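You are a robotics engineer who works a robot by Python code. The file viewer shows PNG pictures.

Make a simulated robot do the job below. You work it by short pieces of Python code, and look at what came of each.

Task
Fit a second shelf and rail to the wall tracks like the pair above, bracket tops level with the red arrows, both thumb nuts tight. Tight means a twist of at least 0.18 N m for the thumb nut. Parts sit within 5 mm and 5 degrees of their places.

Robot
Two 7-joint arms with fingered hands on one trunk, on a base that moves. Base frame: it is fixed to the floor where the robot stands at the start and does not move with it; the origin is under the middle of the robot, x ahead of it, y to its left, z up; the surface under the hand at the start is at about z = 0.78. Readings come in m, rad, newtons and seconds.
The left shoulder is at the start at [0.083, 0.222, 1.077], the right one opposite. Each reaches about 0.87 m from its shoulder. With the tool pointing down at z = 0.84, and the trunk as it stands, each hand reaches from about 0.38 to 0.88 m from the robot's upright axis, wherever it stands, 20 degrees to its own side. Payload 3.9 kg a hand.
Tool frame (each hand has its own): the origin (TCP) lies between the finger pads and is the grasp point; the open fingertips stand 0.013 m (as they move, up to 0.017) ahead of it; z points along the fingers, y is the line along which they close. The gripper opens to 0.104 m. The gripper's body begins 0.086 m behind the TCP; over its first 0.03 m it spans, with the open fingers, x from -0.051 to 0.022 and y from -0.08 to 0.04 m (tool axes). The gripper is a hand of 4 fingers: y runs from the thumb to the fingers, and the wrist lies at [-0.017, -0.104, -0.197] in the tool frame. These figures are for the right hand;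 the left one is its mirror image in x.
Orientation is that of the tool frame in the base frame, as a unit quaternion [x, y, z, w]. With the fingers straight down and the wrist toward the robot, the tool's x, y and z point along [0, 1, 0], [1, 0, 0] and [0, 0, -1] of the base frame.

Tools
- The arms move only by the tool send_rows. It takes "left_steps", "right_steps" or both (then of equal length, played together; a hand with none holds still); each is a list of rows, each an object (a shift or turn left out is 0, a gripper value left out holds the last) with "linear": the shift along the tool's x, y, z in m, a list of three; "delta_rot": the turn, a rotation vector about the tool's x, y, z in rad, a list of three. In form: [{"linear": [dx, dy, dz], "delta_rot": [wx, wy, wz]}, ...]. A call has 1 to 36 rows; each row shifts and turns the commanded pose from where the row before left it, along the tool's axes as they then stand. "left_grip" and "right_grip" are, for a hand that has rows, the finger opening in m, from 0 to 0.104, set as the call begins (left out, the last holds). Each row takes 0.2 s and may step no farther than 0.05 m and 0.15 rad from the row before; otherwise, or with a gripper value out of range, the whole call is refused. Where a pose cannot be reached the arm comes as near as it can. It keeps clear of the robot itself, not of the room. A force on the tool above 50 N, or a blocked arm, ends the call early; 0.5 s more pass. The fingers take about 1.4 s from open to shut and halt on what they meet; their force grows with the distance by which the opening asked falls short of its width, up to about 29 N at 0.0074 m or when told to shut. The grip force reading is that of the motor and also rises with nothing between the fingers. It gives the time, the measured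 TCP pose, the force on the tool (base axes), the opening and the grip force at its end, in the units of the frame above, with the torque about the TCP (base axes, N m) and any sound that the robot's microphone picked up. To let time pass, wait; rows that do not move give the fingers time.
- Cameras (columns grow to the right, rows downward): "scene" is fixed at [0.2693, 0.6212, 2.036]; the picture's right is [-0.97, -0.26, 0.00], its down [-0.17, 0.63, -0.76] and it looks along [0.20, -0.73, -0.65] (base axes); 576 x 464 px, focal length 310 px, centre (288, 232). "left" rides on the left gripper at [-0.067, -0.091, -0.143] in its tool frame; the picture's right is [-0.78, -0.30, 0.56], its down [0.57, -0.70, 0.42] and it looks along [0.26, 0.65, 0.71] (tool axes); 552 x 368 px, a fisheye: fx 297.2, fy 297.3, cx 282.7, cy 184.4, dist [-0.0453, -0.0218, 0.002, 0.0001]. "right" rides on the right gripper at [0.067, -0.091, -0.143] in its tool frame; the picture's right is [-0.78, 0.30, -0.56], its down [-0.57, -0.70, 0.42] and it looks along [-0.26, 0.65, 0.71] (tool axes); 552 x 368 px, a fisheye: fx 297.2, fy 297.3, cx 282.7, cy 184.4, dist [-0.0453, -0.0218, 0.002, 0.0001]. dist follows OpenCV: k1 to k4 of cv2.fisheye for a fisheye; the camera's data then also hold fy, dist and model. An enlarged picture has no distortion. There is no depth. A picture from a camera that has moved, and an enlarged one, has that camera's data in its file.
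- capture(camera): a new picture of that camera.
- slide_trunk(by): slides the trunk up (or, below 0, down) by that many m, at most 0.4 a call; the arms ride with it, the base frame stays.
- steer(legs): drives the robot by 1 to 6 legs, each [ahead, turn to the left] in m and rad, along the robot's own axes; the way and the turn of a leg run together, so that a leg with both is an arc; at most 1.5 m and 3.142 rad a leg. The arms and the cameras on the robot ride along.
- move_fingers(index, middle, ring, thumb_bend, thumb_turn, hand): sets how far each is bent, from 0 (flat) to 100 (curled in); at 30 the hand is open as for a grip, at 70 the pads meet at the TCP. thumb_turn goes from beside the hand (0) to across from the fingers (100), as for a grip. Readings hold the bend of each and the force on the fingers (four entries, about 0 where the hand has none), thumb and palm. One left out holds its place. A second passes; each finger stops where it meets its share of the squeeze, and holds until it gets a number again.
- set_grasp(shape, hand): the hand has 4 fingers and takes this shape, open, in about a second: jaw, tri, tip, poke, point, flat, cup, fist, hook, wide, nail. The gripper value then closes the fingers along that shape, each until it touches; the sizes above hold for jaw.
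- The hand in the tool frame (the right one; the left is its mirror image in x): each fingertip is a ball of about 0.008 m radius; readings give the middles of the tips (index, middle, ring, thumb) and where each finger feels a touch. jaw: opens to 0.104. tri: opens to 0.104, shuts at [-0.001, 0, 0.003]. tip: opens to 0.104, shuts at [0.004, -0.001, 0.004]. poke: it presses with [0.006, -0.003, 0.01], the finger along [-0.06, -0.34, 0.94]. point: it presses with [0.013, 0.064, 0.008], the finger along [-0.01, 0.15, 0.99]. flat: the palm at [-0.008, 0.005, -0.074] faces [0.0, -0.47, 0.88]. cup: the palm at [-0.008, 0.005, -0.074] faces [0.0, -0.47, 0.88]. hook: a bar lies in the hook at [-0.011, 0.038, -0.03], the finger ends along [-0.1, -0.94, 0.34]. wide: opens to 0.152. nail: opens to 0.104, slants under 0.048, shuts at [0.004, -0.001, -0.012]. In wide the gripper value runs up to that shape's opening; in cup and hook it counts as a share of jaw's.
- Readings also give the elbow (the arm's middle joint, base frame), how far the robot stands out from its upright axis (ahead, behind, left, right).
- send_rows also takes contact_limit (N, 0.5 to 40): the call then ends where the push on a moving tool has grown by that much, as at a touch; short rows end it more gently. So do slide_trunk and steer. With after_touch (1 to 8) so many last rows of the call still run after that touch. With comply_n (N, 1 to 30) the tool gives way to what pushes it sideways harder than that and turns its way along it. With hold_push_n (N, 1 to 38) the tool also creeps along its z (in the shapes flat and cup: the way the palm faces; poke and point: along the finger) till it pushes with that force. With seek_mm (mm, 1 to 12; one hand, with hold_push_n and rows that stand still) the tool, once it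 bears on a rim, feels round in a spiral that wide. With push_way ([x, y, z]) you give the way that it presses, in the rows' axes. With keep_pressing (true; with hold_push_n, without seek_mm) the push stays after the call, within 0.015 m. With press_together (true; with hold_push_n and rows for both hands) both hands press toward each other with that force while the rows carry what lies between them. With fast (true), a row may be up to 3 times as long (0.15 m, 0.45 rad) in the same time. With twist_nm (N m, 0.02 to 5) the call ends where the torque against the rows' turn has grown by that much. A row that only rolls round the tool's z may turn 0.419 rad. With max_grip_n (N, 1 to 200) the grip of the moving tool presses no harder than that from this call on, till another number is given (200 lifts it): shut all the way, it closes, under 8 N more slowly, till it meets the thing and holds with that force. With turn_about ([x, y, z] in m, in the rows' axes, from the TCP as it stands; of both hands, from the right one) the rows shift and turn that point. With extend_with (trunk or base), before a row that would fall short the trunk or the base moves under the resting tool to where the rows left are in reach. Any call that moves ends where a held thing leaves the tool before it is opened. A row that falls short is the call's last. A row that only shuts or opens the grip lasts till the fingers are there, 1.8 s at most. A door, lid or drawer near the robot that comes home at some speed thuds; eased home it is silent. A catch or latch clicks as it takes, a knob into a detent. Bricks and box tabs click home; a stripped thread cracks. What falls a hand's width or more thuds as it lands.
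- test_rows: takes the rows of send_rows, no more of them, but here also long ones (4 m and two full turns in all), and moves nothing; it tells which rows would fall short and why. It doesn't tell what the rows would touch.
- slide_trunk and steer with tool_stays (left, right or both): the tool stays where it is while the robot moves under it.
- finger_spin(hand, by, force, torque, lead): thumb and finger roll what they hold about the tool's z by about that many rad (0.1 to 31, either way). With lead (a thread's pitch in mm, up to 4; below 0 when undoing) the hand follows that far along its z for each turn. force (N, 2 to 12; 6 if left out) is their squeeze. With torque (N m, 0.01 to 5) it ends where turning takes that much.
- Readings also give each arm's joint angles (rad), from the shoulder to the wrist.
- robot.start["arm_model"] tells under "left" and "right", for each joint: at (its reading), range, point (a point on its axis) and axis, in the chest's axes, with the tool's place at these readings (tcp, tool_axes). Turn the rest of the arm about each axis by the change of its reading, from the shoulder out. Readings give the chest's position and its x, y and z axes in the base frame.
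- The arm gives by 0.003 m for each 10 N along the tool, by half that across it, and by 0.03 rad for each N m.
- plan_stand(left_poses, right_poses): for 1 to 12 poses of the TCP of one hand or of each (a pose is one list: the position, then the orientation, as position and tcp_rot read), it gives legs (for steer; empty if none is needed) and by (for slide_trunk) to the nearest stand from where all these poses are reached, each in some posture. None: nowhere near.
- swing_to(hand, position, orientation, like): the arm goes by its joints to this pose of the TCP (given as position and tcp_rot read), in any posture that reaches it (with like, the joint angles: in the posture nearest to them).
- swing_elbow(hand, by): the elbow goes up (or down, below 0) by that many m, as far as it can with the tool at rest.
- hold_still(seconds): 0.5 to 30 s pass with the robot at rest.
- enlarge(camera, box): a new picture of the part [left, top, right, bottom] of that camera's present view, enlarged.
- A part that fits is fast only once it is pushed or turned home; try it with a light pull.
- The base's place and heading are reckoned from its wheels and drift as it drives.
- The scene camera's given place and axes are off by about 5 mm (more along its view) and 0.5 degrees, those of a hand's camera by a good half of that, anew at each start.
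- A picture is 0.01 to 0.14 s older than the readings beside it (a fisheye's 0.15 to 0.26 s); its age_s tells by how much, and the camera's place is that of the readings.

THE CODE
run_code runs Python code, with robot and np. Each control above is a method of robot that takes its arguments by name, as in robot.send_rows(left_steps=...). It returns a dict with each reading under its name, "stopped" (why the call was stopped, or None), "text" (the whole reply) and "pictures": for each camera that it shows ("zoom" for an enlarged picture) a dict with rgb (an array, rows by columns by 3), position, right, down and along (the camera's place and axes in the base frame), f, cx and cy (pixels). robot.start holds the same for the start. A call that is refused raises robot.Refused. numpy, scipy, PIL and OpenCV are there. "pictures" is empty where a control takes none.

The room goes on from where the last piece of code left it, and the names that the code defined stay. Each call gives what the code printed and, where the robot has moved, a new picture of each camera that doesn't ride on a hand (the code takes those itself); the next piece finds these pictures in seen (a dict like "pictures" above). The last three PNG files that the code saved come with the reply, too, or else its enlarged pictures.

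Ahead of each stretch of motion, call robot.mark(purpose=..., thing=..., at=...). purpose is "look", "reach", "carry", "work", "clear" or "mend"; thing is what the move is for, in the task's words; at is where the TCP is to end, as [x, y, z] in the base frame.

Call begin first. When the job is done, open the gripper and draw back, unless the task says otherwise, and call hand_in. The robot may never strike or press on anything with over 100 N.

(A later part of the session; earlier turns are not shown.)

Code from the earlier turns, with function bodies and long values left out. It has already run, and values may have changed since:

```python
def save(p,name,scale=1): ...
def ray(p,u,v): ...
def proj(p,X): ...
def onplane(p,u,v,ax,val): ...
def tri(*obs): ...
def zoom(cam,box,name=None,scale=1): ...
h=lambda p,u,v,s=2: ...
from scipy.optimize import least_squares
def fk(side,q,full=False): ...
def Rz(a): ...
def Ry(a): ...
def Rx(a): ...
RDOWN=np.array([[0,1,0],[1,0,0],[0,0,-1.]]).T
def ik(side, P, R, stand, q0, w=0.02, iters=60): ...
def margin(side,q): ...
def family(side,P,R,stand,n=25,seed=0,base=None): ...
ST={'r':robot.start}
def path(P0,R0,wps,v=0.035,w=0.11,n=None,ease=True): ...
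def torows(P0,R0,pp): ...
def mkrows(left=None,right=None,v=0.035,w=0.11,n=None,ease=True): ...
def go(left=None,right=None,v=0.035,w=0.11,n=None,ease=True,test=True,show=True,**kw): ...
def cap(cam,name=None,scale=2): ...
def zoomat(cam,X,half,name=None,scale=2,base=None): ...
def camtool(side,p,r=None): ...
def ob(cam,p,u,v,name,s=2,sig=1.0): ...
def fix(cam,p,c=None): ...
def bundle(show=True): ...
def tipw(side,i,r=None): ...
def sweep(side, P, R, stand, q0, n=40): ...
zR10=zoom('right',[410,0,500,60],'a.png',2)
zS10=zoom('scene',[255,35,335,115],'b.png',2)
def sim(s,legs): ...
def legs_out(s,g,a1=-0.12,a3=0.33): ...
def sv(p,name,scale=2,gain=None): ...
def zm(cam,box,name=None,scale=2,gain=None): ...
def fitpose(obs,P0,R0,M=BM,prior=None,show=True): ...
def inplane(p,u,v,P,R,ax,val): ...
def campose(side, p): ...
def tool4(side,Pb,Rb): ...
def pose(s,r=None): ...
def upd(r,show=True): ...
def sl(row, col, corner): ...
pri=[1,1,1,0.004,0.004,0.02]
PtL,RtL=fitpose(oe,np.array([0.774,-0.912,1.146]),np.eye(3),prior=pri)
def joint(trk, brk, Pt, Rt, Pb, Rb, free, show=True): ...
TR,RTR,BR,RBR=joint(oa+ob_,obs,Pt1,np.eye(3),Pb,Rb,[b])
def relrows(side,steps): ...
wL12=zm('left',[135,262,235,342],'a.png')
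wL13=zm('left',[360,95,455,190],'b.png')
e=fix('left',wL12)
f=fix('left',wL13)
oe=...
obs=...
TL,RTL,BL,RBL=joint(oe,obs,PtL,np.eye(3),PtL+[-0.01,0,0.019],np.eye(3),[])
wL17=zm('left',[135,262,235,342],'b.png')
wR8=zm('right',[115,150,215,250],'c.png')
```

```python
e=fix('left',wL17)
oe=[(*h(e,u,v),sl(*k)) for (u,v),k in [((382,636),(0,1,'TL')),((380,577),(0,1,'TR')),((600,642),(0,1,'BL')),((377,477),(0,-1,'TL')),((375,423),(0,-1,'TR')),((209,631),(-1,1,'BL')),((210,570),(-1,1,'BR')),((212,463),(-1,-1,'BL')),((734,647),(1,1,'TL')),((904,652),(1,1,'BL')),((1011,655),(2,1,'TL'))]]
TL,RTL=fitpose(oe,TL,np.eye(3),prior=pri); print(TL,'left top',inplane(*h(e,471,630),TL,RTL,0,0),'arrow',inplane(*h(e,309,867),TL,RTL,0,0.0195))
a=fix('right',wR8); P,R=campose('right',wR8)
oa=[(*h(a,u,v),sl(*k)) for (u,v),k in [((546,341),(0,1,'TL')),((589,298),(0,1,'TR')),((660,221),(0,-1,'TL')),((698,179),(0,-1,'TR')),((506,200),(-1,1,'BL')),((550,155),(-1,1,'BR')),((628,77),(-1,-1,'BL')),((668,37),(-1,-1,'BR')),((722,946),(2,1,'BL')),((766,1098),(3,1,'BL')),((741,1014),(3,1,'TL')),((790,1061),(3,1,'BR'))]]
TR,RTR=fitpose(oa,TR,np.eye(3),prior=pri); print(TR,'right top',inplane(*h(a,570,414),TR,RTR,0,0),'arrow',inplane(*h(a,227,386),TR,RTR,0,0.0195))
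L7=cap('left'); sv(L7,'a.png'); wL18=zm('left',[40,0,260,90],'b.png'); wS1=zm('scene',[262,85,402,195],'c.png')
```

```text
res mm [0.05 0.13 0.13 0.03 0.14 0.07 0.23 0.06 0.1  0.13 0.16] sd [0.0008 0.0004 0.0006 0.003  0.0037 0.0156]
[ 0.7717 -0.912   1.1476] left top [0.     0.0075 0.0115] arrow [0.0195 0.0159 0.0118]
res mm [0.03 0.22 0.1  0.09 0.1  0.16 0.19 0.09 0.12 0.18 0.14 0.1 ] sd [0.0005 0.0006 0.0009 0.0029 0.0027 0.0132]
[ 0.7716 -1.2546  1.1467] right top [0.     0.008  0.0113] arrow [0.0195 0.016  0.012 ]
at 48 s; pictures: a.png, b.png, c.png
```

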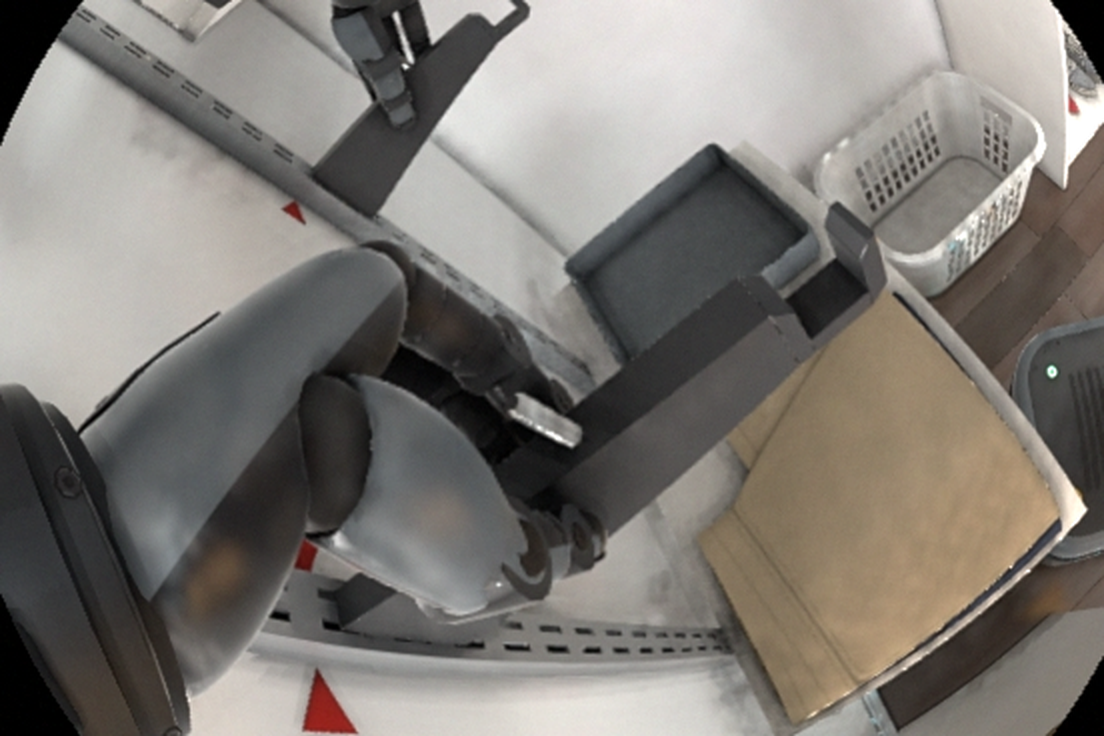

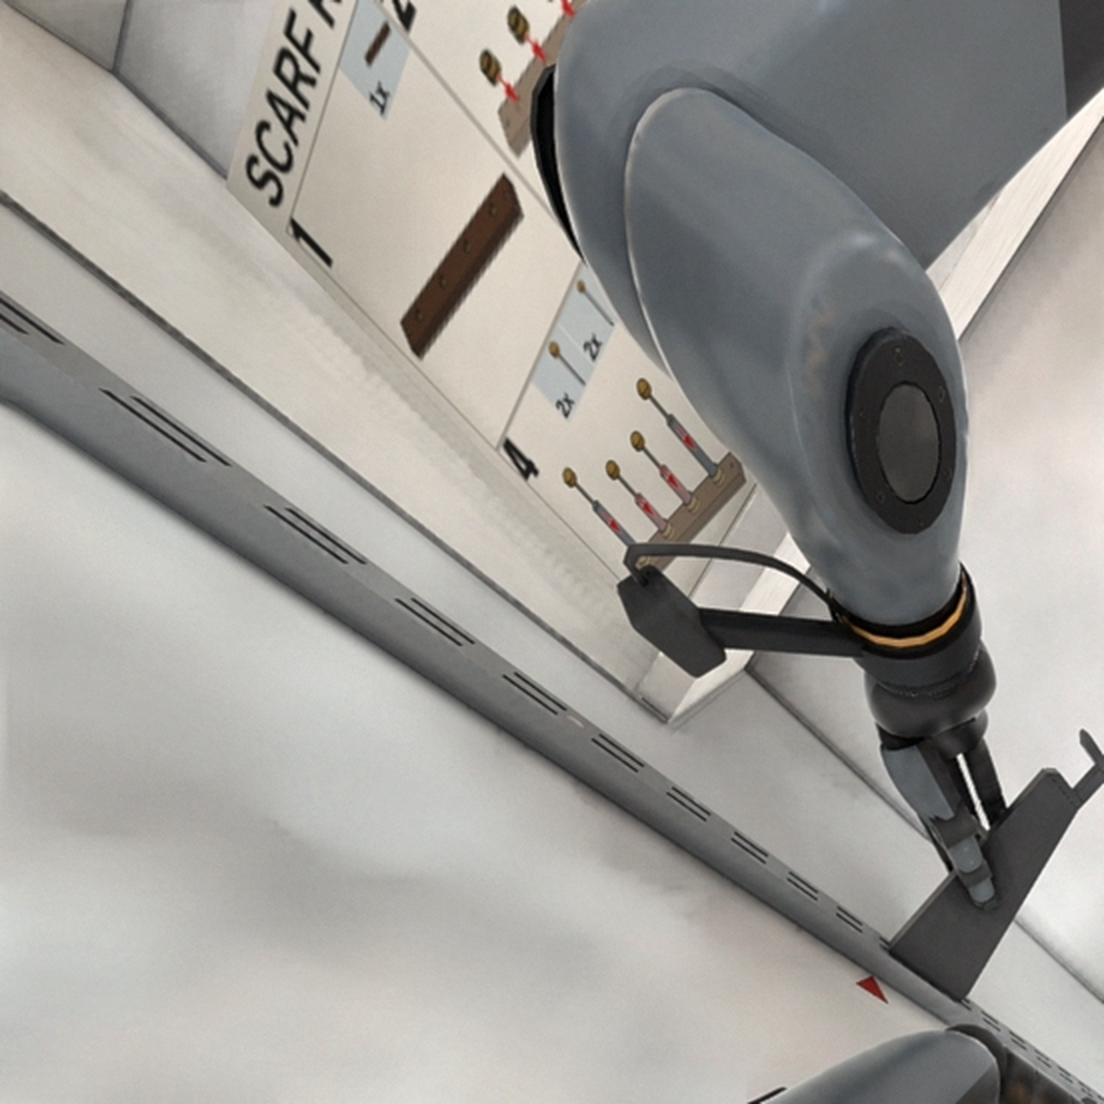

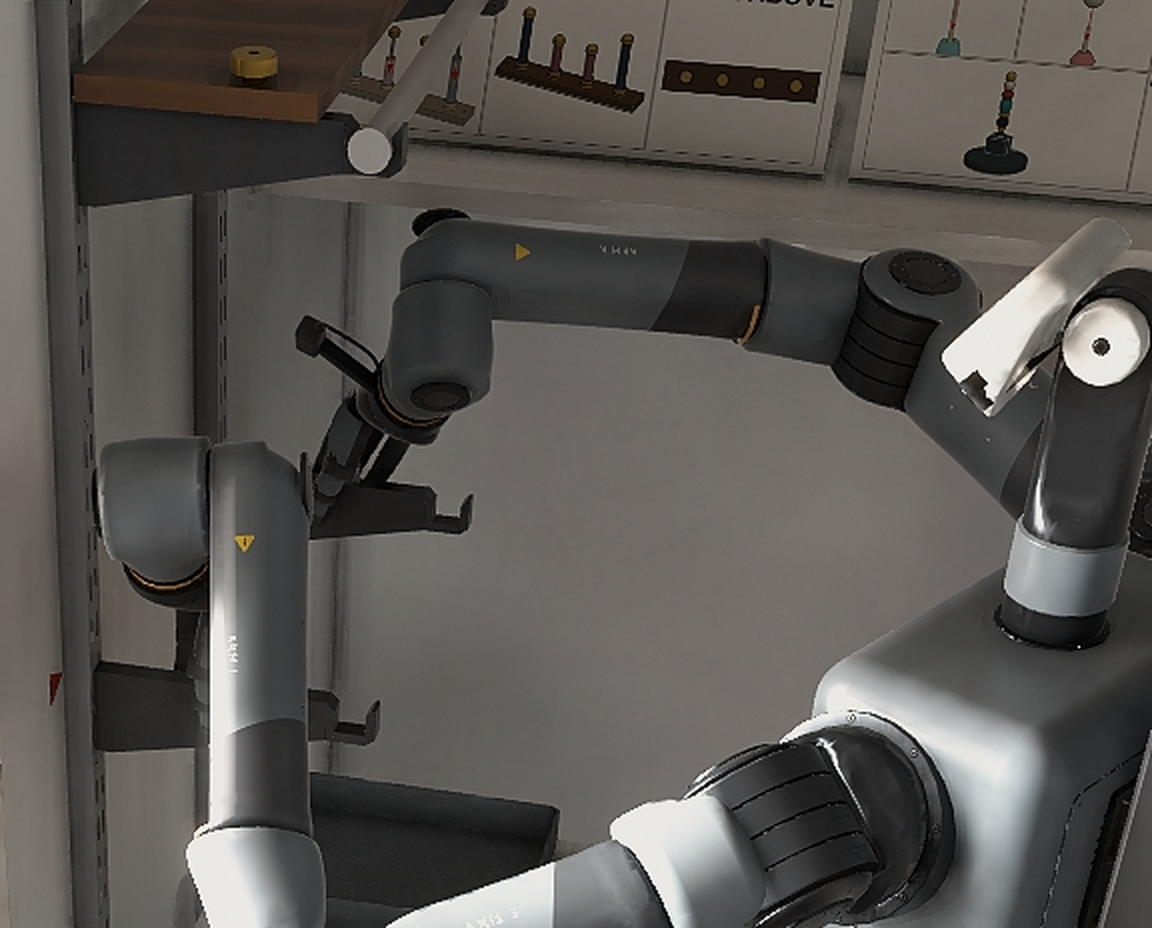

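```python
e=fix('left',wL18)
for x in (0.785,0.79,0.795): print(x,onplane(*h(e,670,727),0,x),onplane(*h(e,641,695),0,x),'back',onplane(*h(e,748,668),0,x))
print(tri(h(e,670,727),h(fix('right',zR10),738,232)))
print('sheet bottom-left',tri(h(e,290,222),h(fix('scene',zS10),706,247)))
def armcaps(side,q,stand):
    P,R,pts,axs=fk(side,q,True); Rb=Rz(stand[2]); o=np.array([stand[0],stand[1],stand[3]])
    W=(Rb@pts.T).T+o; A=(Rb@axs.T).T; P=Rb@P+o; R=Rb@R
    fe=W[4]+A[4]*((W[5]-W[4])@A[4]); u=(fe-W[5])/np.linalg.norm(fe-W[5]); m=1 if side=='right' else -1
    cam=P+R@[0.067*m,-0.091,-0.143]
    return {'upper':(W[1],W[3],0.055),'elbow':(W[3]-0.02*A[3],W[3]+0.02*A[3],0.055),'fore':(W[3],fe,0.042),'barrel':(W[5]-0.01*u,fe+0.008*u,0.044),'neck':(W[5],P+R@[-0.015*m,-0.02,-0.085],0.04),'cam':(cam,cam,0.028)}
BOX={'closet':([-0.39,-1.9,1.31],[0.8,-1.43,1.345]),'sheets':([-0.3,-1.9,1.34],[0.8,-1.49,1.65]),'wall':([0.793,-2,0],[0.9,-0.75,2.5]),
     'upBrR':([0.568,-1.265,1.505],[0.772,-1.245,1.56]),'upBrR2':([0.68,-1.265,1.48],[0.772,-1.245,1.56]),'upBrL':([0.568,-0.922,1.505],[0.772,-0.902,1.56]),'upBrL2':([0.68,-0.922,1.48],[0.772,-0.902,1.56]),
     'upRail':([0.574,-1.28,1.518],[0.60,-0.885,1.55]),'upShelf':([0.62,-1.27,1.542],[0.772,-0.895,1.56]),'trkR':([0.772,-1.267,0.6],[0.8,-1.241,1.7]),'trkL':([0.772,-0.925,0.6],[0.8,-0.899,1.7])}
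def clear(side,q,stand,boxes=None):
    out=[]
    for n,(a,b,r) in armcaps(side,q,stand).items():
        S=np.linspace(a,b,12)
        for bn,(lo,hi) in (boxes or BOX).items():
            d=np.linalg.norm(np.maximum(0,np.maximum(np.array(lo)-S,S-np.array(hi))),axis=1).min()-r
            out.append((round(float(d),3),n,bn))
    return sorted(out)[:3]
stW=(0.1027,-0.8386,-0.533,1.223)
for s in ('left','right'): print(s,clear(s,ST['r'][s+'_joint angles'],stW))
tl=0.2
def shelf_tools(C,yaw,gap=0.0,tl=tl):
    # C: middle of the board; hands at its two ends, tips beside the end faces
    out={}
    for s,m in (('right',1),('left',-1)):
        R=Rz(yaw)@Rz(m*YAWC)@RDOWN@Ry(m*tl)
        out[s]=(np.array(C)+Rz(yaw)@np.array([0,-m*(0.185+0.013+gap),0.002]),R)
    return out
YAWC=-0.11
for st in (stW,(0.13,-0.88,-0.45,1.223),(0.15,-0.92,-0.35,1.223),(0.13,-0.88,-0.45,1.3)):
    t=shelf_tools([0.697,-1.083,1.168+0.035],0)
    for s,q0 in (('right',[0.897,1.306,-0.67,2.204,-2.084,1.428,-2.089]),('left',[0.344,1.159,-0.305,2.253,0.817,-1.41,0.848])):
        o=sweep(s,*t[s],st,q0); print(st,s,len(o))
        for q,W in o[::max(1,len(o)//5)][:5]: print('   ',q.round(2),W[3].round(3),margin(s,q).min().round(2),clear(s,q,st)[:2])
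```

```text
0.785 [ 0.785  -1.386   1.3177] [ 0.785  -1.4025  1.3378] back [ 0.785  -1.7576  1.3187]
0.79 [ 0.79   -1.4023  1.3188] [ 0.79   -1.4193  1.3396] back [ 0.79   -1.7847  1.3198]
0.795 [ 0.795  -1.4185  1.32  ] [ 0.795  -1.436   1.3413] back [ 0.795  -1.8117  1.321 ]
(array([ 0.8041, -1.4509,  1.3252]), [0.003, 0.003])
sheet bottom-left (array([ 0.7622, -1.6426,  1.5852]), [0.0048, 0.0048])
left [(0.039, 'neck', 'trkL'), (0.045, 'barrel', 'wall'), (0.059, 'neck', 'wall')]
right [(0.086, 'cam', 'wall'), (0.093, 'elbow', 'closet'), (0.095, 'cam', 'trkR')]
(0.1027, -0.8386, -0.533, 1.223) right 0
(0.1027, -0.8386, -0.533, 1.223) left 30
    [ 0.79  1.2  -0.27  2.26  1.02 -1.93  1.54] [ 0.543 -0.557  1.191] 0.07 [(0.067, 'neck', 'trkL'), (0.078, 'barrel', 'upBrL')]
    [ 1.05  1.57 -0.61  2.29  1.27 -1.63  1.67] [ 0.513 -0.514  1.285] 0.22 [(0.067, 'neck', 'trkL'), (0.077, 'barrel', 'upBrL')]
    [ 1.5   1.7  -1.12  2.32  1.34 -1.47  1.71] [ 0.492 -0.507  1.332] 0.2 [(0.067, 'neck', 'trkL'), (0.077, 'barrel', 'upBrL')]
    [ 1.98  1.72 -1.65  2.32  1.36 -1.38  1.73] [ 0.478 -0.508  1.359] 0.19 [(0.067, 'neck', 'trkL'), (0.077, 'barrel', 'upBrL')]
    [ 2.46  1.69 -2.18  2.32  1.38 -1.29  1.75] [ 0.463 -0.511  1.387] 0.2 [(0.067, 'neck', 'trkL'), (0.077, 'barrel', 'upBrL')]
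(0.13, -0.88, -0.45, 1.223) right 12
    [ 1.26  0.76 -0.44  1.13 -1.94  1.47 -2.98] [ 0.294 -1.345  1.218] 0.02 [(0.011, 'barrel', 'closet'), (0.011, 'fore', 'closet')]
    [ 1.3   0.83 -0.58  1.12 -1.82  1.41 -2.97] [ 0.285 -1.352  1.235] 0.04 [(0.011, 'fore', 'closet'), (0.012, 'barrel', 'closet')]
    [ 1.4   0.93 -0.82  1.12 -1.62  1.29 -2.95] [ 0.272 -1.359  1.264] 0.05 [(0.01, 'fore', 'closet'), (0.013, 'barrel', 'closet')]
    [ 1.48  0.98 -0.99  1.13 -1.5   1.22 -2.95] [ 0.265 -1.361  1.284] 0.05 [(0.011, 'fore', 'closet'), (0.013, 'barrel', 'closet')]
    [ 1.57  1.02 -1.16  1.13 -1.38  1.15 -2.96] [ 0.259 -1.361  1.303] 0.04 [(0.012, 'barrel', 'closet'), (0.013, 'fore', 'closet')]
(0.13, -0.88, -0.45, 1.223) left 30
    [ 0.77  1.22 -0.22  2.34  1.08 -1.93  1.54] [ 0.542 -0.558  1.19 ] 0.08 [(0.067, 'neck', 'trkL'), (0.078, 'barrel', 'upBrL')]
    [ 1.01  1.6  -0.54  2.37  1.32 -1.6   1.66] [ 0.504 -0.516  1.287] 0.14 [(0.067, 'neck', 'trkL'), (0.078, 'barrel', 'upBrL')]
    [ 1.46  1.74 -1.05  2.4   1.38 -1.45  1.69] [ 0.482 -0.51   1.332] 0.11 [(0.067, 'neck', 'trkL'), (0.077, 'barrel', 'upBrL')]
    [ 1.95  1.76 -1.57  2.41  1.39 -1.37  1.7 ] [ 0.469 -0.511  1.355] 0.1 [(0.067, 'neck', 'trkL'), (0.077, 'barrel', 'upBrL')]
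    [ 2.43  1.74 -2.1   2.4   1.39 -1.3   1.71] [ 0.457 -0.514  1.377] 0.11 [(0.067, 'neck', 'trkL'), (0.077, 'barrel', 'upBrL')]
(0.15, -0.92, -0.35, 1.223) right 29
    [ 1.02  0.55  0.06  1.45 -2.37  1.81 -2.98] [ 0.359 -1.343  1.138] 0.02 [(0.01, 'fore', 'closet'), (0.012, 'barrel', 'closet')]
    [ 1.07  0.82 -0.25  1.41 -2.03  1.61 -2.85] [ 0.325 -1.388  1.182] 0.15 [(0.001, 'fore', 'closet'), (0.016, 'barrel', 'closet')]
    [ 1.26  1.1  -0.69  1.41 -1.67  1.34 -2.77] [ 0.289 -1.416  1.251] 0.23 [(-0.016, 'fore', 'closet'), (-0.013, 'elbow', 'closet')]
    [ 1.5   1.24 -1.11  1.42 -1.42  1.15 -2.78] [ 0.269 -1.417  1.306] 0.22 [(-0.041, 'elbow', 'closet'), (-0.041, 'upper', 'closet')]
    [ 1.8   1.3  -1.55  1.44 -1.2   0.99 -2.82] [ 0.257 -1.406  1.354] 0.18 [(-0.038, 'elbow', 'closet'), (-0.03, 'upper', 'closet')]
(0.15, -0.92, -0.35, 1.223) left 31
    [ 0.77  1.19 -0.21  2.38  1.11 -1.92  1.5 ] [ 0.531 -0.563  1.185] 0.09 [(0.067, 'neck', 'trkL'), (0.079, 'barrel', 'upBrL')]
    [ 1.    1.59 -0.51  2.41  1.35 -1.57  1.61] [ 0.487 -0.521  1.285] 0.1 [(0.067, 'neck', 'trkL'), (0.078, 'barrel', 'upBrL')]
    [ 1.45  1.74 -1.01  2.44  1.41 -1.42  1.64] [ 0.463 -0.517  1.332] 0.08 [(0.067, 'neck', 'trkL'), (0.078, 'barrel', 'upBrL')]
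    [ 1.93  1.77 -1.53  2.45  1.41 -1.34  1.65] [ 0.45  -0.518  1.355] 0.06 [(0.068, 'neck', 'trkL'), (0.078, 'barrel', 'upBrL')]
    [ 2.42  1.75 -2.06  2.44  1.41 -1.27  1.66] [ 0.438 -0.522  1.376] 0.07 [(0.067, 'neck', 'trkL'), (0.078, 'barrel', 'upBrL')]
(0.13, -0.88, -0.45, 1.3) right 13
    [ 1.1   0.76 -0.46  1.22 -1.97  1.36 -2.98] [ 0.276 -1.35   1.252] 0.02 [(0.012, 'barrel', 'closet'), (0.012, 'fore', 'closet')]
    [ 1.15  0.84 -0.61  1.22 -1.84  1.28 -2.96] [ 0.268 -1.36   1.274] 0.05 [(0.011, 'elbow', 'closet'), (0.011, 'fore', 'closet')]
    [ 1.26  0.94 -0.85  1.22 -1.65  1.16 -2.93] [ 0.259 -1.369  1.307] 0.07 [(0.003, 'elbow', 'closet'), (0.007, 'upper', 'closet')]
    [ 1.35  1.   -1.02  1.22 -1.53  1.09 -2.93] [ 0.254 -1.371  1.329] 0.07 [(0.003, 'elbow', 'closet'), (0.004, 'upper', 'closet')]
    [ 1.44  1.04 -1.19  1.23 -1.42  1.01 -2.94] [ 0.251 -1.371  1.35 ] 0.06 [(0.003, 'elbow', 'closet'), (0.004, 'upper', 'closet')]
(0.13, -0.88, -0.45, 1.3) left 33
    [ 0.51  0.9  -0.2   2.39  0.67 -1.99  1.39] [ 0.519 -0.587  1.162] 0.02 [(0.067, 'neck', 'trkL'), (0.079, 'barrel', 'upBrL')]
    [ 0.61  1.4  -0.36  2.43  1.01 -1.65  1.65] [ 0.51  -0.516  1.283] 0.08 [(0.067, 'neck', 'trkL'), (0.078, 'barrel', 'upBrL')]
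    [ 0.97  1.68 -0.78  2.47  1.14 -1.4   1.77] [ 0.49  -0.504  1.368] 0.05 [(0.067, 'neck', 'trkL'), (0.077, 'barrel', 'upBrL')]
    [ 1.45  1.76 -1.3   2.49  1.16 -1.3   1.81] [ 0.479 -0.506  1.402] 0.03 [(0.067, 'neck', 'trkL'), (0.077, 'barrel', 'upBrL')]
    [ 1.93  1.77 -1.83  2.49  1.14 -1.23  1.83] [ 0.472 -0.509  1.424] 0.02 [(0.067, 'neck', 'trkL'), (0.077, 'barrel', 'upBrL')]
at 48 s; pictures: none, as the robot has not moved
```

```python
BOX['closet']=([-0.39,-1.9,1.31],[0.8,-1.41,1.345])
TIPR=np.array([[0.0118,0.0596,0.0034],[-0.0116,0.0596,0.004],[-0.0346,0.0591,-0.0004],[0.0001,-0.0602,0.0011]])
def shelf_tools(C,yaw,gap=0.0,al=0.36,ty=0.2,tl=0.2,dz=-0.001,Rs=None):
    Rs=Rz(yaw) if Rs is None else Rs; C=np.array(C); out={}
    R=Rx(al)@Rz(-np.pi/2)@RDOWN@Ry(ty)
    w=(R@TIPR[:3].T).T; R=Rz(-np.arctan2(w[0,1]-w[2,1],w[0,0]-w[2,0]))@R; w=(R@TIPR[:3].T).T
    P=np.array([0,-(0.185+0.008+gap),dz])-w.mean(0)
    out['right']=(C+Rs@P,Rs@R); out['wR']=(R@TIPR.T).T+P
    TL_=np.array([[-0.0107,0.048,0.0037],[0.0113,0.049,0.004],[0.034,0.049,0],[0,-0.048,0.0015]])
    R=RDOWN@Ry(-tl); w=(R@TL_.T).T; R=Rz(-np.arctan2(w[0,1]-w[3,1],w[0,0]-w[3,0]))@R; w=(R@TL_.T).T
    P=np.array([0,(0.185+0.008+gap),dz])-w[[0,3]].mean(0)
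    out['left']=(C+Rs@P,Rs@R); out['wL']=w+P
    return out
t=shelf_tools([0,0,0],0); print(t['wR'],t['wL'],t['right'][0],t['left'][0],t['right'][1][:,2],t['left'][1][:,2])
qR0=[1.691,0.75,-1.316,1.257,-2.103,1.47,-1.134]; qL0=[0.344,1.159,-0.305,2.253,0.817,-1.41,0.848]
def report(t,st,boxes=None,k=4):
    for s,q0 in (('right',qR0),('left',qL0)):
        o=sweep(s,*t[s],st,q0); print(st,s,len(o))
        for q,W in o[::max(1,len(o)//6)][:k]: print('   ',q.round(2),W[3].round(3),margin(s,q).min().round(2),clear(s,q,st,boxes)[:2])
report(shelf_tools([0.697,-1.083,1.168+0.033],0),(0.10,-0.85,-0.5,1.223))
CS=np.array([0.5812,0.0715,0.811]); yawS=np.radians(2.9)
for st in ((0,0,0,1.223),(0.0,0.12,-0.2,1.223)):
    report(shelf_tools(CS,yawS),st,{'table':([0.173,-0.65,0],[0.8,0.375,0.779]),'wall':([0.793,-2,0],[0.9,2,2.5])})
```

```text
[[ 0.0231 -0.1932  0.0023]
 [ 0.0002 -0.1926 -0.0026]
 [-0.0232 -0.1932 -0.0027]
 [ 0.0053 -0.0818  0.0444]] [[ 0.0483  0.193  -0.001 ]
 [ 0.0469  0.2145 -0.0057]
 [ 0.0443  0.2374 -0.0063]
 [-0.0483  0.193  -0.001 ]] [ 0.008  -0.1385  0.0242] [-0.0007  0.1987  0.0005] [ 0.1805  0.3551 -0.9172] [ 0.0225 -0.1974 -0.9801]
(0.1, -0.85, -0.5, 1.223) right 30
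    [ 1.62  0.27 -0.17  0.64 -2.84  1.94 -1.78] [ 0.34  -1.198  1.282] 0.02 [(0.006, 'barrel', 'upBrR'), (0.01, 'fore', 'upBrR')]
    [ 1.7   0.37 -0.54  0.57 -2.44  1.86 -1.7 ] [ 0.331 -1.208  1.306] 0.15 [(0.005, 'barrel', 'upBrR'), (0.007, 'barrel', 'upBrR2')]
    [ 1.79  0.44 -0.95  0.52 -2.03  1.76 -1.65] [ 0.324 -1.21   1.329] 0.24 [(0.004, 'barrel', 'upBrR'), (0.004, 'barrel', 'upBrR2')]
    [ 1.92  0.48 -1.45  0.51 -1.54  1.64 -1.63] [ 0.316 -1.205  1.354] 0.36 [(0.003, 'barrel', 'upBrR2'), (0.004, 'barrel', 'upBrR')]
(0.1, -0.85, -0.5, 1.223) left 30
    [ 0.8   1.18 -0.28  2.25  1.   -1.92  1.52] [ 0.533 -0.56   1.186] 0.08 [(0.068, 'neck', 'trkL'), (0.08, 'neck', 'wall')]
    [ 0.99  1.5  -0.55  2.28  1.22 -1.66  1.64] [ 0.508 -0.52   1.268] 0.24 [(0.068, 'neck', 'trkL'), (0.08, 'neck', 'wall')]
    [ 1.34  1.65 -0.96  2.3   1.32 -1.5   1.69] [ 0.488 -0.51   1.318] 0.21 [(0.068, 'neck', 'trkL'), (0.08, 'neck', 'wall')]
    [ 1.74  1.7  -1.39  2.32  1.34 -1.4   1.71] [ 0.474 -0.509  1.346] 0.2 [(0.068, 'neck', 'trkL'), (0.08, 'barrel', 'upBrL')]
(0, 0, 0, 1.223) right 28
    [ 0.69  0.34 -0.55  1.36 -2.83  1.76 -1.  ] [ 0.287 -0.278  1.028] 0.03 [(0.098, 'neck', 'table'), (0.135, 'cam', 'wall')]
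    [ 0.84  0.48 -0.81  1.32 -2.55  1.67 -0.84] [ 0.314 -0.303  1.071] 0.31 [(0.098, 'neck', 'table'), (0.135, 'cam', 'wall')]
    [ 1.03  0.58 -1.1   1.29 -2.28  1.54 -0.71] [ 0.338 -0.312  1.119] 0.47 [(0.098, 'neck', 'table'), (0.135, 'cam', 'wall')]
    [ 1.28  0.63 -1.48  1.26 -1.97  1.35 -0.6 ] [ 0.362 -0.304  1.181] 0.66 [(0.098, 'neck', 'table'), (0.135, 'cam', 'wall')]
(0, 0, 0, 1.223) left 47
    [ 0.07  0.07  0.04  1.78  0.13 -1.19  0.23] [0.122 0.243 0.938] 0.47 [(0.073, 'neck', 'table'), (0.11, 'elbow', 'table')]
    [ 0.05  0.29 -0.11  1.8   0.24 -1.13  0.43] [0.114 0.303 0.947] 0.69 [(0.073, 'neck', 'table'), (0.118, 'elbow', 'table')]
    [ 0.06  0.59 -0.32  1.82  0.35 -1.03  0.7 ] [0.116 0.376 0.98 ] 0.69 [(0.073, 'neck', 'table'), (0.145, 'elbow', 'table')]
    [ 0.29  1.09 -0.81  1.85  0.44 -0.78  1.24] [0.158 0.465 1.086] 0.66 [(0.073, 'neck', 'table'), (0.144, 'barrel', 'table')]
(0.0, 0.12, -0.2, 1.223) right 28
    [ 0.73  0.33 -0.52  1.27 -2.83  1.66 -1.23] [ 0.234 -0.207  1.035] 0.04 [(0.098, 'neck', 'table'), (0.135, 'cam', 'wall')]
    [ 0.87  0.47 -0.8   1.23 -2.55  1.57 -1.08] [ 0.254 -0.236  1.077] 0.32 [(0.098, 'neck', 'table'), (0.135, 'cam', 'wall')]
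    [ 1.05  0.57 -1.09  1.2  -2.28  1.44 -0.96] [ 0.274 -0.249  1.123] 0.56 [(0.098, 'neck', 'table'), (0.135, 'cam', 'wall')]
    [ 1.29  0.61 -1.49  1.17 -1.96  1.26 -0.85] [ 0.296 -0.246  1.181] 0.75 [(0.098, 'neck', 'table'), (0.135, 'cam', 'wall')]
(0.0, 0.12, -0.2, 1.223) left 43
    [-0.08  0.01 -0.06  1.92 -0.09 -1.18  0.47] [0.118 0.326 0.933] 0.41 [(0.073, 'neck', 'table'), (0.107, 'elbow', 'table')]
    [-0.01 -0.29  0.14  1.9  -0.21 -1.17  0.19] [0.123 0.243 0.944] 0.11 [(0.073, 'neck', 'table'), (0.112, 'elbow', 'table')]
    [-0.05  0.64 -0.4   1.96  0.13 -1.09  1.06] [0.157 0.482 0.983] 0.55 [(0.073, 'neck', 'table'), (0.149, 'barrel', 'table')]
    [ 0.23  1.15 -0.87  2.    0.22 -0.93  1.61] [0.232 0.557 1.094] 0.51 [(0.073, 'neck', 'table'), (0.136, 'barrel', 'table')]
at 48 s; pictures: none, as the robot has not moved
```

```python
TIPR=np.array([[0.0107,0.048,0.0037],[-0.0113,0.049,0.004],[-0.034,0.049,0],[0,-0.048,0.0015]])
for st in ((0.10,-0.85,-0.5,1.223),(0.12,-0.87,-0.45,1.223)):
  for al,ty in ((0.25,0.25),(0.25,0.3),(0.22,0.35),(0.25,0.4),(0.3,0.45)):
    t=shelf_tools([0.695,-1.083,1.168+0.031],0,al=al,ty=ty)
    o=sweep('right',*t['right'],st,qR0)
    print(st,al,ty,'tip z',t['wR'][:,2].round(4))
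    for q,W in o[::max(1,len(o)//6)][1:4]: print('   ',q.round(2),W[3].round(3),margin('right',q).min().round(2),clear('right',q,st)[:3])
```

```text
(0.1, -0.85, -0.5, 1.223) 0.25 0.25 tip z [ 0.0034 -0.0024 -0.0041  0.0267]
    [ 1.6   0.39 -0.51  0.77 -2.57  1.89 -1.61] [ 0.328 -1.223  1.279] 0.12 [(0.015, 'barrel', 'upBrR'), (0.019, 'barrel', 'upBrR2'), (0.021, 'fore', 'upBrR')]
    [ 1.69  0.47 -0.82  0.73 -2.25  1.8  -1.54] [ 0.319 -1.229  1.307] 0.21 [(0.014, 'barrel', 'upBrR'), (0.015, 'barrel', 'upBrR2'), (0.019, 'fore', 'upBrR2')]
    [ 1.8   0.53 -1.14  0.7  -1.94  1.7  -1.5 ] [ 0.312 -1.228  1.333] 0.31 [(0.012, 'barrel', 'upBrR2'), (0.013, 'barrel', 'upBrR'), (0.016, 'fore', 'upBrR2')]
(0.1, -0.85, -0.5, 1.223) 0.25 0.3 tip z [ 0.0045 -0.0023 -0.0051  0.0272]
    [ 1.58  0.45 -0.58  0.85 -2.47  1.85 -1.55] [ 0.32  -1.237  1.277] 0.15 [(0.017, 'barrel', 'upBrR'), (0.023, 'fore', 'upBrR'), (0.027, 'barrel', 'upBrR2')]
    [ 1.72  0.55 -0.97  0.81 -2.09  1.73 -1.46] [ 0.308 -1.243  1.315] 0.28 [(0.016, 'barrel', 'upBrR'), (0.021, 'barrel', 'upBrR2'), (0.022, 'fore', 'upBrR')]
    [ 1.91  0.61 -1.46  0.79 -1.64  1.55 -1.42] [ 0.296 -1.235  1.36 ] 0.45 [(0.015, 'barrel', 'upBrR'), (0.018, 'barrel', 'upBrR2'), (0.021, 'fore', 'upBrR')]
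(0.1, -0.85, -0.5, 1.223) 0.22 0.35 tip z [ 0.0055 -0.0023 -0.0062  0.0249]
    [ 1.54  0.47 -0.59  0.95 -2.48  1.84 -1.5 ] [ 0.315 -1.246  1.268] 0.16 [(0.022, 'barrel', 'upBrR'), (0.029, 'fore', 'upBrR'), (0.035, 'barrel', 'upRail')]
    [ 1.69  0.59 -0.97  0.91 -2.1   1.7  -1.4 ] [ 0.301 -1.254  1.311] 0.3 [(0.02, 'barrel', 'upBrR'), (0.027, 'fore', 'upBrR'), (0.031, 'barrel', 'upBrR2')]
    [ 1.91  0.66 -1.46  0.89 -1.67  1.52 -1.35] [ 0.288 -1.245  1.362] 0.49 [(0.019, 'barrel', 'upBrR'), (0.027, 'barrel', 'upBrR2'), (0.027, 'fore', 'upBrR')]
(0.1, -0.85, -0.5, 1.223) 0.25 0.4 tip z [ 0.0065 -0.0023 -0.0073  0.0282]
    [ 1.5   0.51 -0.57  1.01 -2.45  1.82 -1.47] [ 0.308 -1.257  1.26 ] 0.19 [(0.023, 'barrel', 'upBrR'), (0.029, 'fore', 'upBrR'), (0.036, 'barrel', 'upRail')]
    [ 1.66  0.63 -0.95  0.97 -2.08  1.67 -1.37] [ 0.293 -1.266  1.306] 0.33 [(0.021, 'barrel', 'upBrR'), (0.027, 'fore', 'upBrR'), (0.034, 'barrel', 'upRail')]
    [ 1.89  0.71 -1.44  0.96 -1.66  1.48 -1.32] [ 0.278 -1.258  1.361] 0.53 [(0.02, 'barrel', 'upBrR'), (0.026, 'fore', 'upBrR'), (0.034, 'barrel', 'upRail')]
(0.1, -0.85, -0.5, 1.223) 0.3 0.45 tip z [ 0.0075 -0.0022 -0.0082  0.0333]
    [ 1.44  0.5  -0.46  1.07 -2.48  1.82 -1.49] [ 0.304 -1.263  1.243] 0.19 [(0.027, 'barrel', 'upBrR'), (0.031, 'fore', 'upBrR'), (0.04, 'barrel', 'upRail')]
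    [ 1.59  0.65 -0.84  1.03 -2.12  1.67 -1.37] [ 0.287 -1.277  1.29 ] 0.34 [(0.024, 'barrel', 'upBrR'), (0.029, 'fore', 'upBrR'), (0.037, 'barrel', 'upRail')]
    [ 1.82  0.76 -1.33  1.01 -1.71  1.46 -1.31] [ 0.27  -1.274  1.348] 0.54 [(0.022, 'barrel', 'upBrR'), (0.027, 'fore', 'upBrR'), (0.035, 'barrel', 'upRail')]
(0.12, -0.87, -0.45, 1.223) 0.25 0.25 tip z [ 0.0034 -0.0024 -0.0041  0.0267]
    [ 1.62  0.61 -0.82  0.98 -2.19  1.89 -1.42] [ 0.335 -1.277  1.296] 0.12 [(0.007, 'barrel', 'upBrR2'), (0.012, 'barrel', 'upBrR'), (0.012, 'fore', 'upBrR2')]
    [ 1.76  0.69 -1.14  0.96 -1.9   1.76 -1.36] [ 0.324 -1.277  1.332] 0.25 [(0.004, 'barrel', 'upBrR2'), (0.009, 'fore', 'upBrR2'), (0.011, 'barrel', 'upBrR')]
    [ 1.95  0.73 -1.55  0.96 -1.56  1.59 -1.34] [ 0.311 -1.265  1.376] 0.41 [(0.002, 'barrel', 'upBrR2'), (0.008, 'fore', 'upBrR2'), (0.011, 'barrel', 'upBrR')]
(0.12, -0.87, -0.45, 1.223) 0.25 0.3 tip z [ 0.0045 -0.0023 -0.0051  0.0272]
    [ 1.56  0.62 -0.74  1.06 -2.26  1.89 -1.4 ] [ 0.332 -1.284  1.281] 0.11 [(0.015, 'barrel', 'upBrR'), (0.017, 'barrel', 'upBrR2'), (0.021, 'fore', 'upBrR')]
    [ 1.7   0.71 -1.05  1.04 -1.97  1.76 -1.33] [ 0.319 -1.288  1.32 ] 0.24 [(0.013, 'barrel', 'upBrR2'), (0.014, 'barrel', 'upBrR'), (0.018, 'fore', 'upBrR2')]
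    [ 1.9   0.77 -1.46  1.03 -1.64  1.59 -1.29] [ 0.305 -1.279  1.368] 0.42 [(0.011, 'barrel', 'upBrR2'), (0.013, 'barrel', 'upBrR'), (0.017, 'fore', 'upBrR2')]
(0.12, -0.87, -0.45, 1.223) 0.22 0.35 tip z [ 0.0055 -0.0023 -0.0062  0.0249]
    [ 1.53  0.65 -0.74  1.14 -2.28  1.87 -1.35] [ 0.327 -1.292  1.276] 0.13 [(0.019, 'barrel', 'upBrR'), (0.027, 'barrel', 'upBrR2'), (0.027, 'fore', 'upBrR')]
    [ 1.68  0.74 -1.05  1.12 -2.    1.74 -1.27] [ 0.313 -1.296  1.318] 0.27 [(0.019, 'barrel', 'upBrR'), (0.023, 'barrel', 'upBrR2'), (0.026, 'fore', 'upBrR')]
    [ 1.9   0.8  -1.46  1.11 -1.68  1.56 -1.23] [ 0.298 -1.285  1.369] 0.45 [(0.018, 'barrel', 'upBrR'), (0.02, 'barrel', 'upBrR2'), (0.026, 'fore', 'upBrR')]
(0.12, -0.87, -0.45, 1.223) 0.25 0.4 tip z [ 0.0065 -0.0023 -0.0073  0.0282]
    [ 1.47  0.65 -0.64  1.2  -2.32  1.87 -1.35] [ 0.323 -1.298  1.26 ] 0.13 [(0.021, 'barrel', 'upBrR'), (0.027, 'fore', 'upBrR'), (0.034, 'barrel', 'upRail')]
    [ 1.61  0.76 -0.95  1.18 -2.05  1.74 -1.26] [ 0.308 -1.306  1.303] 0.27 [(0.019, 'barrel', 'upBrR'), (0.026, 'fore', 'upBrR'), (0.032, 'barrel', 'upBrR2')]
    [ 1.84  0.84 -1.35  1.17 -1.73  1.55 -1.21] [ 0.292 -1.299  1.356] 0.45 [(0.018, 'barrel', 'upBrR'), (0.025, 'fore', 'upBrR'), (0.029, 'barrel', 'upBrR2')]
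(0.12, -0.87, -0.45, 1.223) 0.3 0.45 tip z [ 0.0075 -0.0022 -0.0082  0.0333]
    [ 1.4   0.64 -0.54  1.25 -2.35  1.87 -1.36] [ 0.319 -1.304  1.243] 0.14 [(0.024, 'barrel', 'upBrR'), (0.028, 'fore', 'upBrR'), (0.037, 'barrel', 'upRail')]
    [ 1.58  0.8  -0.92  1.22 -2.01  1.69 -1.25] [ 0.298 -1.317  1.298] 0.32 [(0.021, 'barrel', 'upBrR'), (0.026, 'fore', 'upBrR'), (0.034, 'barrel', 'upRail')]
    [ 1.86  0.9  -1.41  1.21 -1.65  1.46 -1.2 ] [ 0.278 -1.308  1.363] 0.54 [(0.02, 'barrel', 'upBrR'), (0.025, 'fore', 'upBrR'), (0.033, 'barrel', 'upRail')]
at 48 s; pictures: none, as the robot has not moved
```

```python
def shelf_tools(C,yaw,gap=0.0,al=0.25,ty=0.65,tl=0.2,Rs=None):
    Rs=Rz(yaw) if Rs is None else Rs; C=np.array(C); out={}
    R=Rx(al)@Rz(-np.pi/2)@RDOWN@Ry(ty)
    w=(R@TIPR[:3].T).T; R=Rz(-np.arctan2(w[1,1]-w[2,1],w[1,0]-w[2,0])-0.03)@R; w=(R@TIPR[:3].T).T
    P=np.array([0.007,-(0.185+0.008+gap),0.0015])-w[1]
    out['right']=(C+Rs@P,Rs@R); out['wR']=(R@TIPR.T).T+P
    TL_=TIPR*[-1,1,1]
    R=RDOWN@Ry(-tl); w=(R@TL_.T).T; R=Rz(-np.arctan2(w[0,1]-w[3,1],w[0,0]-w[3,0]))@R; w=(R@TL_.T).T
    P=np.array([0,(0.185+0.008+gap),-0.001])-w[[0,3]].mean(0)
    out['left']=(C+Rs@P,Rs@R); out['wL']=w+P
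    return out
for st in ((0.10,-0.85,-0.5,1.223),):
  for al,ty in ((0.25,0.55),(0.25,0.65),(0.25,0.75),(0.35,0.7)):
    t=shelf_tools([0.695,-1.083,1.168+0.031],0,al=al,ty=ty)
    o=sweep('right',*t['right'],st,qR0)
    print(st,al,ty,'tips',t['wR'].round(4).tolist())
    for q,W in o[::max(1,len(o)//6)][1:4]: print('   ',q.round(2),W[3].round(3),margin('right',q).min().round(2),clear('right',q,st)[:3])
report(shelf_tools(CS,yawS,ty=0.7),(0,0,0,1.223),{'table':([0.173,-0.65,0],[0.8,0.375,0.779]),'wall':([0.793,-2,0],[0.9,2,2.5])})
```

```text
(0.1, -0.85, -0.5, 1.223) 0.25 0.55 tips [[0.0257, -0.1937, 0.0131], [0.007, -0.193, 0.0015], [-0.0145, -0.1924, -0.0067], [0.0091, -0.1007, 0.0333]]
    [ 1.43  0.55 -0.55  1.16 -2.46  1.75 -1.35] [ 0.296 -1.273  1.243] 0.26 [(0.032, 'barrel', 'upBrR'), (0.038, 'fore', 'upBrR'), (0.045, 'barrel', 'upRail')]
    [ 1.6   0.71 -0.93  1.13 -2.11  1.59 -1.23] [ 0.278 -1.285  1.296] 0.42 [(0.029, 'barrel', 'upBrR'), (0.035, 'fore', 'upBrR'), (0.041, 'barrel', 'upRail')]
    [ 1.86  0.79 -1.42  1.11 -1.73  1.37 -1.16] [ 0.261 -1.276  1.359] 0.63 [(0.027, 'barrel', 'upBrR'), (0.034, 'fore', 'upBrR'), (0.04, 'barrel', 'upRail')]
(0.1, -0.85, -0.5, 1.223) 0.25 0.65 tips [[0.0245, -0.1937, 0.0149], [0.007, -0.193, 0.0015], [-0.0136, -0.1924, -0.0087], [0.0056, -0.1009, 0.0341]]
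    [ 1.33  0.56 -0.47  1.29 -2.52  1.71 -1.32] [ 0.287 -1.282  1.217] 0.29 [(0.043, 'barrel', 'upBrR'), (0.049, 'fore', 'upBrR'), (0.057, 'barrel', 'upRail')]
    [ 1.51  0.74 -0.84  1.25 -2.19  1.55 -1.18] [ 0.266 -1.3    1.276] 0.45 [(0.039, 'barrel', 'upBrR'), (0.045, 'fore', 'upBrR'), (0.051, 'barrel', 'upRail')]
    [ 1.79  0.86 -1.32  1.23 -1.83  1.33 -1.08] [ 0.247 -1.295  1.346] 0.68 [(0.036, 'barrel', 'upBrR'), (0.043, 'fore', 'upBrR'), (0.049, 'barrel', 'upRail')]
(0.1, -0.85, -0.5, 1.223) 0.25 0.75 tips [[0.0231, -0.1937, 0.0165], [0.007, -0.193, 0.0015], [-0.0126, -0.1924, -0.0107], [0.0017, -0.1013, 0.0347]]
    [ 1.27  0.61 -0.46  1.39 -2.51  1.64 -1.26] [ 0.272 -1.294  1.203] 0.35 [(0.058, 'barrel', 'upBrR'), (0.063, 'fore', 'upBrR'), (0.072, 'barrel', 'upRail')]
    [ 1.46  0.8  -0.83  1.36 -2.2   1.47 -1.11] [ 0.251 -1.314  1.267] 0.53 [(0.041, 'elbow', 'closet'), (0.05, 'barrel', 'upBrR'), (0.05, 'upper', 'closet')]
    [ 1.76  0.93 -1.31  1.34 -1.87  1.25 -0.99] [ 0.232 -1.308  1.342] 0.76 [(0.042, 'elbow', 'closet'), (0.046, 'barrel', 'upBrR'), (0.047, 'upper', 'closet')]
(0.1, -0.85, -0.5, 1.223) 0.35 0.7 tips [[0.0241, -0.1942, 0.0154], [0.007, -0.193, 0.0015], [-0.0133, -0.1924, -0.0094], [-0.0006, -0.1051, 0.0434]]
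    [ 1.27  0.54 -0.34  1.3  -2.49  1.69 -1.38] [ 0.282 -1.284  1.199] 0.31 [(0.051, 'barrel', 'upBrR'), (0.054, 'fore', 'upBrR'), (0.063, 'cam', 'upBrR2')]
    [ 1.42  0.75 -0.7   1.26 -2.15  1.52 -1.24] [ 0.258 -1.309  1.255] 0.48 [(0.044, 'barrel', 'upBrR'), (0.047, 'elbow', 'closet'), (0.048, 'fore', 'upBrR')]
    [ 1.68  0.9  -1.19  1.25 -1.8   1.3  -1.15] [ 0.237 -1.312  1.325] 0.71 [(0.04, 'barrel', 'upBrR'), (0.041, 'elbow', 'closet'), (0.043, 'upper', 'closet')]
(0, 0, 0, 1.223) right 21
    [ 0.85  0.62 -1.11  1.62 -2.84  1.53 -0.29] [ 0.307 -0.336  1.081] 0.02 [(0.074, 'neck', 'table'), (0.166, 'barrel', 'table')]
    [ 1.03  0.66 -1.31  1.59 -2.69  1.48 -0.15] [ 0.332 -0.332  1.122] 0.17 [(0.074, 'neck', 'table'), (0.166, 'barrel', 'table')]
    [ 1.27  0.65 -1.61  1.56 -2.49  1.37  0.03] [ 0.359 -0.311  1.177] 0.37 [(0.074, 'neck', 'table'), (0.166, 'barrel', 'table')]
    [ 1.45  0.6  -1.82  1.53 -2.34  1.27  0.15] [ 0.372 -0.284  1.217] 0.52 [(0.074, 'neck', 'table'), (0.167, 'barrel', 'table')]
(0, 0, 0, 1.223) left 47
    [ 0.07  0.07  0.04  1.78  0.13 -1.19  0.23] [0.122 0.243 0.938] 0.47 [(0.073, 'neck', 'table'), (0.11, 'elbow', 'table')]
    [ 0.05  0.29 -0.11  1.8   0.24 -1.13  0.43] [0.114 0.303 0.947] 0.69 [(0.073, 'neck', 'table'), (0.118, 'elbow', 'table')]
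    [ 0.06  0.59 -0.32  1.82  0.35 -1.03  0.7 ] [0.116 0.376 0.98 ] 0.69 [(0.073, 'neck', 'table'), (0.145, 'elbow', 'table')]
    [ 0.29  1.09 -0.81  1.85  0.44 -0.78  1.24] [0.158 0.465 1.086] 0.66 [(0.073, 'neck', 'table'), (0.144, 'barrel', 'table')]
at 48 s; pictures: none, as the robot has not moved
```

```python
BOX.update({'brR':([0.567,-1.263,1.095],[0.772,-1.246,1.16]),'brL':([0.567,-0.921,1.095],[0.772,-0.904,1.16]),'studR':([0.658,-1.258,1.16],[0.666,-1.251,1.185]),'studL':([0.658,-0.916,1.16],[0.666,-0.908,1.185]),
 'table':([0.173,-0.66,0.74],[0.8,0.375,0.78]),'low':([0.45,-1.39,0.76],[0.78,-0.78,0.85]),'divider':([-0.41,-1.9,0],[-0.37,-1.35,2.4]),'clothes':([-1.3,-1.9,0.6],[-0.41,-1.3,2.0]),'wall':([0.793,-2,0],[0.9,1,2.5])})
_armcaps=armcaps
def armcaps(side,q,stand,op=0.048):
    c=_armcaps(side,q,stand); P,R=fk(side,q); Rb=Rz(stand[2]); P=Rb@P+[stand[0],stand[1],stand[3]]; R=Rb@R; m=1 if side=='right' else -1
    T=lambda x,y,z:P+R@[m*x,y,z]
    c['tips']=(T(0.011,op,0.004),T(-0.034,op,0),0.012); c['knuck']=(T(0.012,op+0.012,-0.035),T(-0.04,op+0.012,-0.035),0.013); c['thumb']=(T(0,-op,0.002),T(0,-0.05,-0.07),0.014); c['palm']=(T(0.0,0.02,-0.075),T(-0.03,0.02,-0.075),0.025)
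    return c
def swept(qs,s0,legs,cz=1.223,extra=None):
    worst={}; s=np.array(s0,float)
    for a,w in legs:
        for f in np.linspace(0,1,12):
            p=sim(s,[[a*f,w*f]]); st=(p[0],p[1],p[2],cz)
            for sd,q in qs.items():
                for d,n,b in clear(sd,q,st):
                    k=(sd,n,b); worst[k]=min(worst.get(k,9),d)
            if extra is not None:
                S=(Rz(p[2])@np.array(extra).T).T+[p[0],p[1],0]
                for bn,(lo,hi) in BOX.items():
                    d=np.linalg.norm(np.maximum(0,np.maximum(np.array(lo)-S,S-np.array(hi))),axis=1).min(); k=('load','',bn); worst[k]=min(worst.get(k,9),round(float(d),3))
        s=sim(s,[[a,w]])
    return sorted((d,k) for k,d in worst.items())[:5]
def legs_back(s,g,a1=-0.33,a3=0.12):
    f=lambda v:[[a1,v[0]],[v[1],0.],[a3,g[2]-s[2]-v[0]]]
    v=least_squares(lambda v:sim(s,f(v))[:2]-g[:2],[-1.0,-0.6]).x
    return np.round(f(v),4).tolist()
def stand():
    s=ST['r']['robot x, y, heading']; return (s[0],s[1],s[2],ST['r']['chest position'][2])
def follow(side,wps,st=None,q=None):
    st=st or stand(); q=np.array(ST['r'][side+'_joint angles'] if q is None else q); w=[]
    for P,R in path(*pose(side),wps,0.02,0.08):
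        q,e,W=ik(side,P,R,st,q); w.append((clear(side,q,st)[0],round(e,4)))
    return q,w
PL,RL=pose('left'); PR,RR=pose('right')
wpR=[(PR+[-0.02,0,0.035],RR),(np.array([0.59,-1.24,1.205]),RR),(np.array([0.52,-1.17,1.19]),Rz(-0.12)@RR@Ry(0.12))]
wpL=[(PL+[-0.012,0,0.04],RL),(np.array([0.635,-0.885,1.215]),Rz(0.15)@RL),(np.array([0.60,-0.83,1.215]),Rz(0.35)@RL)]
qR,w=follow('right',wpR); print(qR.round(2),w)
qL,w=follow('left',wpL); print(qL.round(2),w)
s0=np.array(stand()[:3]); TAB=np.array([0.0,0.0,0.0]); legs=legs_back(s0,TAB); print(legs)
print(swept({'left':qL,'right':qR},s0,legs))
a_=mkrows(left=wpL,right=wpR,v=0.025); print(len(a_['left_steps']),robot.test_rows(**a_)['text'])
```

```text
[ 1.77  1.07 -1.22  2.   -1.98  1.82 -0.63] [((0.001, 'neck', 'studR'), 0.0001), ((0.011, 'neck', 'studR'), 0.0001), ((0.026, 'neck', 'studR'), 0.0), ((0.027, 'tips', 'brR'), 0.0), ((0.028, 'tips', 'brR'), 0.0), ((0.029, 'tips', 'brR'), 0.0), ((0.03, 'tips', 'brR'), 0.0), ((0.028, 'tips', 'brR'), 0.0), ((0.028, 'tips', 'brR'), 0.0), ((0.028, 'tips', 'brR'), 0.0), ((0.029, 'elbow', 'closet'), 0.0), ((0.029, 'elbow', 'closet'), 0.0), ((0.031, 'elbow', 'closet'), 0.0), ((0.033, 'elbow', 'closet'), 0.0), ((0.034, 'elbow', 'closet'), 0.0001)]
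[ 0.42  1.2   0.39  2.35  1.72 -1.76  0.23] [((0.015, 'neck', 'studL'), 0.0001), ((0.025, 'neck', 'studL'), 0.0), ((0.028, 'thumb', 'brL'), 0.0), ((0.03, 'tips', 'studL'), 0.0), ((0.025, 'tips', 'studL'), 0.0), ((0.021, 'tips', 'studL'), 0.0), ((0.017, 'tips', 'studL'), 0.0), ((0.018, 'tips', 'studL'), 0.0), ((0.026, 'tips', 'studL'), 0.0), ((0.037, 'tips', 'studL'), 0.0), ((0.041, 'tips', 'studL'), 0.0001)]
[[-0.33, -1.0096], [-0.6424, 0.0], [0.12, 1.5406]]
[(0.034, ('right', 'elbow', 'closet')), (0.038, ('left', 'tips', 'brL')), (0.039, ('right', 'upper', 'closet')), (0.04, ('left', 'tips', 'studL')), (0.046, ('right', 'tips', 'brR'))]
12 every row is in reach
left fingertips at the last pose, as now bent (base frame): [[0.596, -0.844, 1.21], [0.614, -0.838, 1.21], [0.633, -0.832, 1.213], [0.595, -0.817, 1.212]]
right fingertips at the last pose, as now bent (base frame): [[0.526, -1.183, 1.191], [0.51, -1.181, 1.181], [0.492, -1.18, 1.173], [0.52, -1.157, 1.188]]
at 48 s; pictures: scene
```

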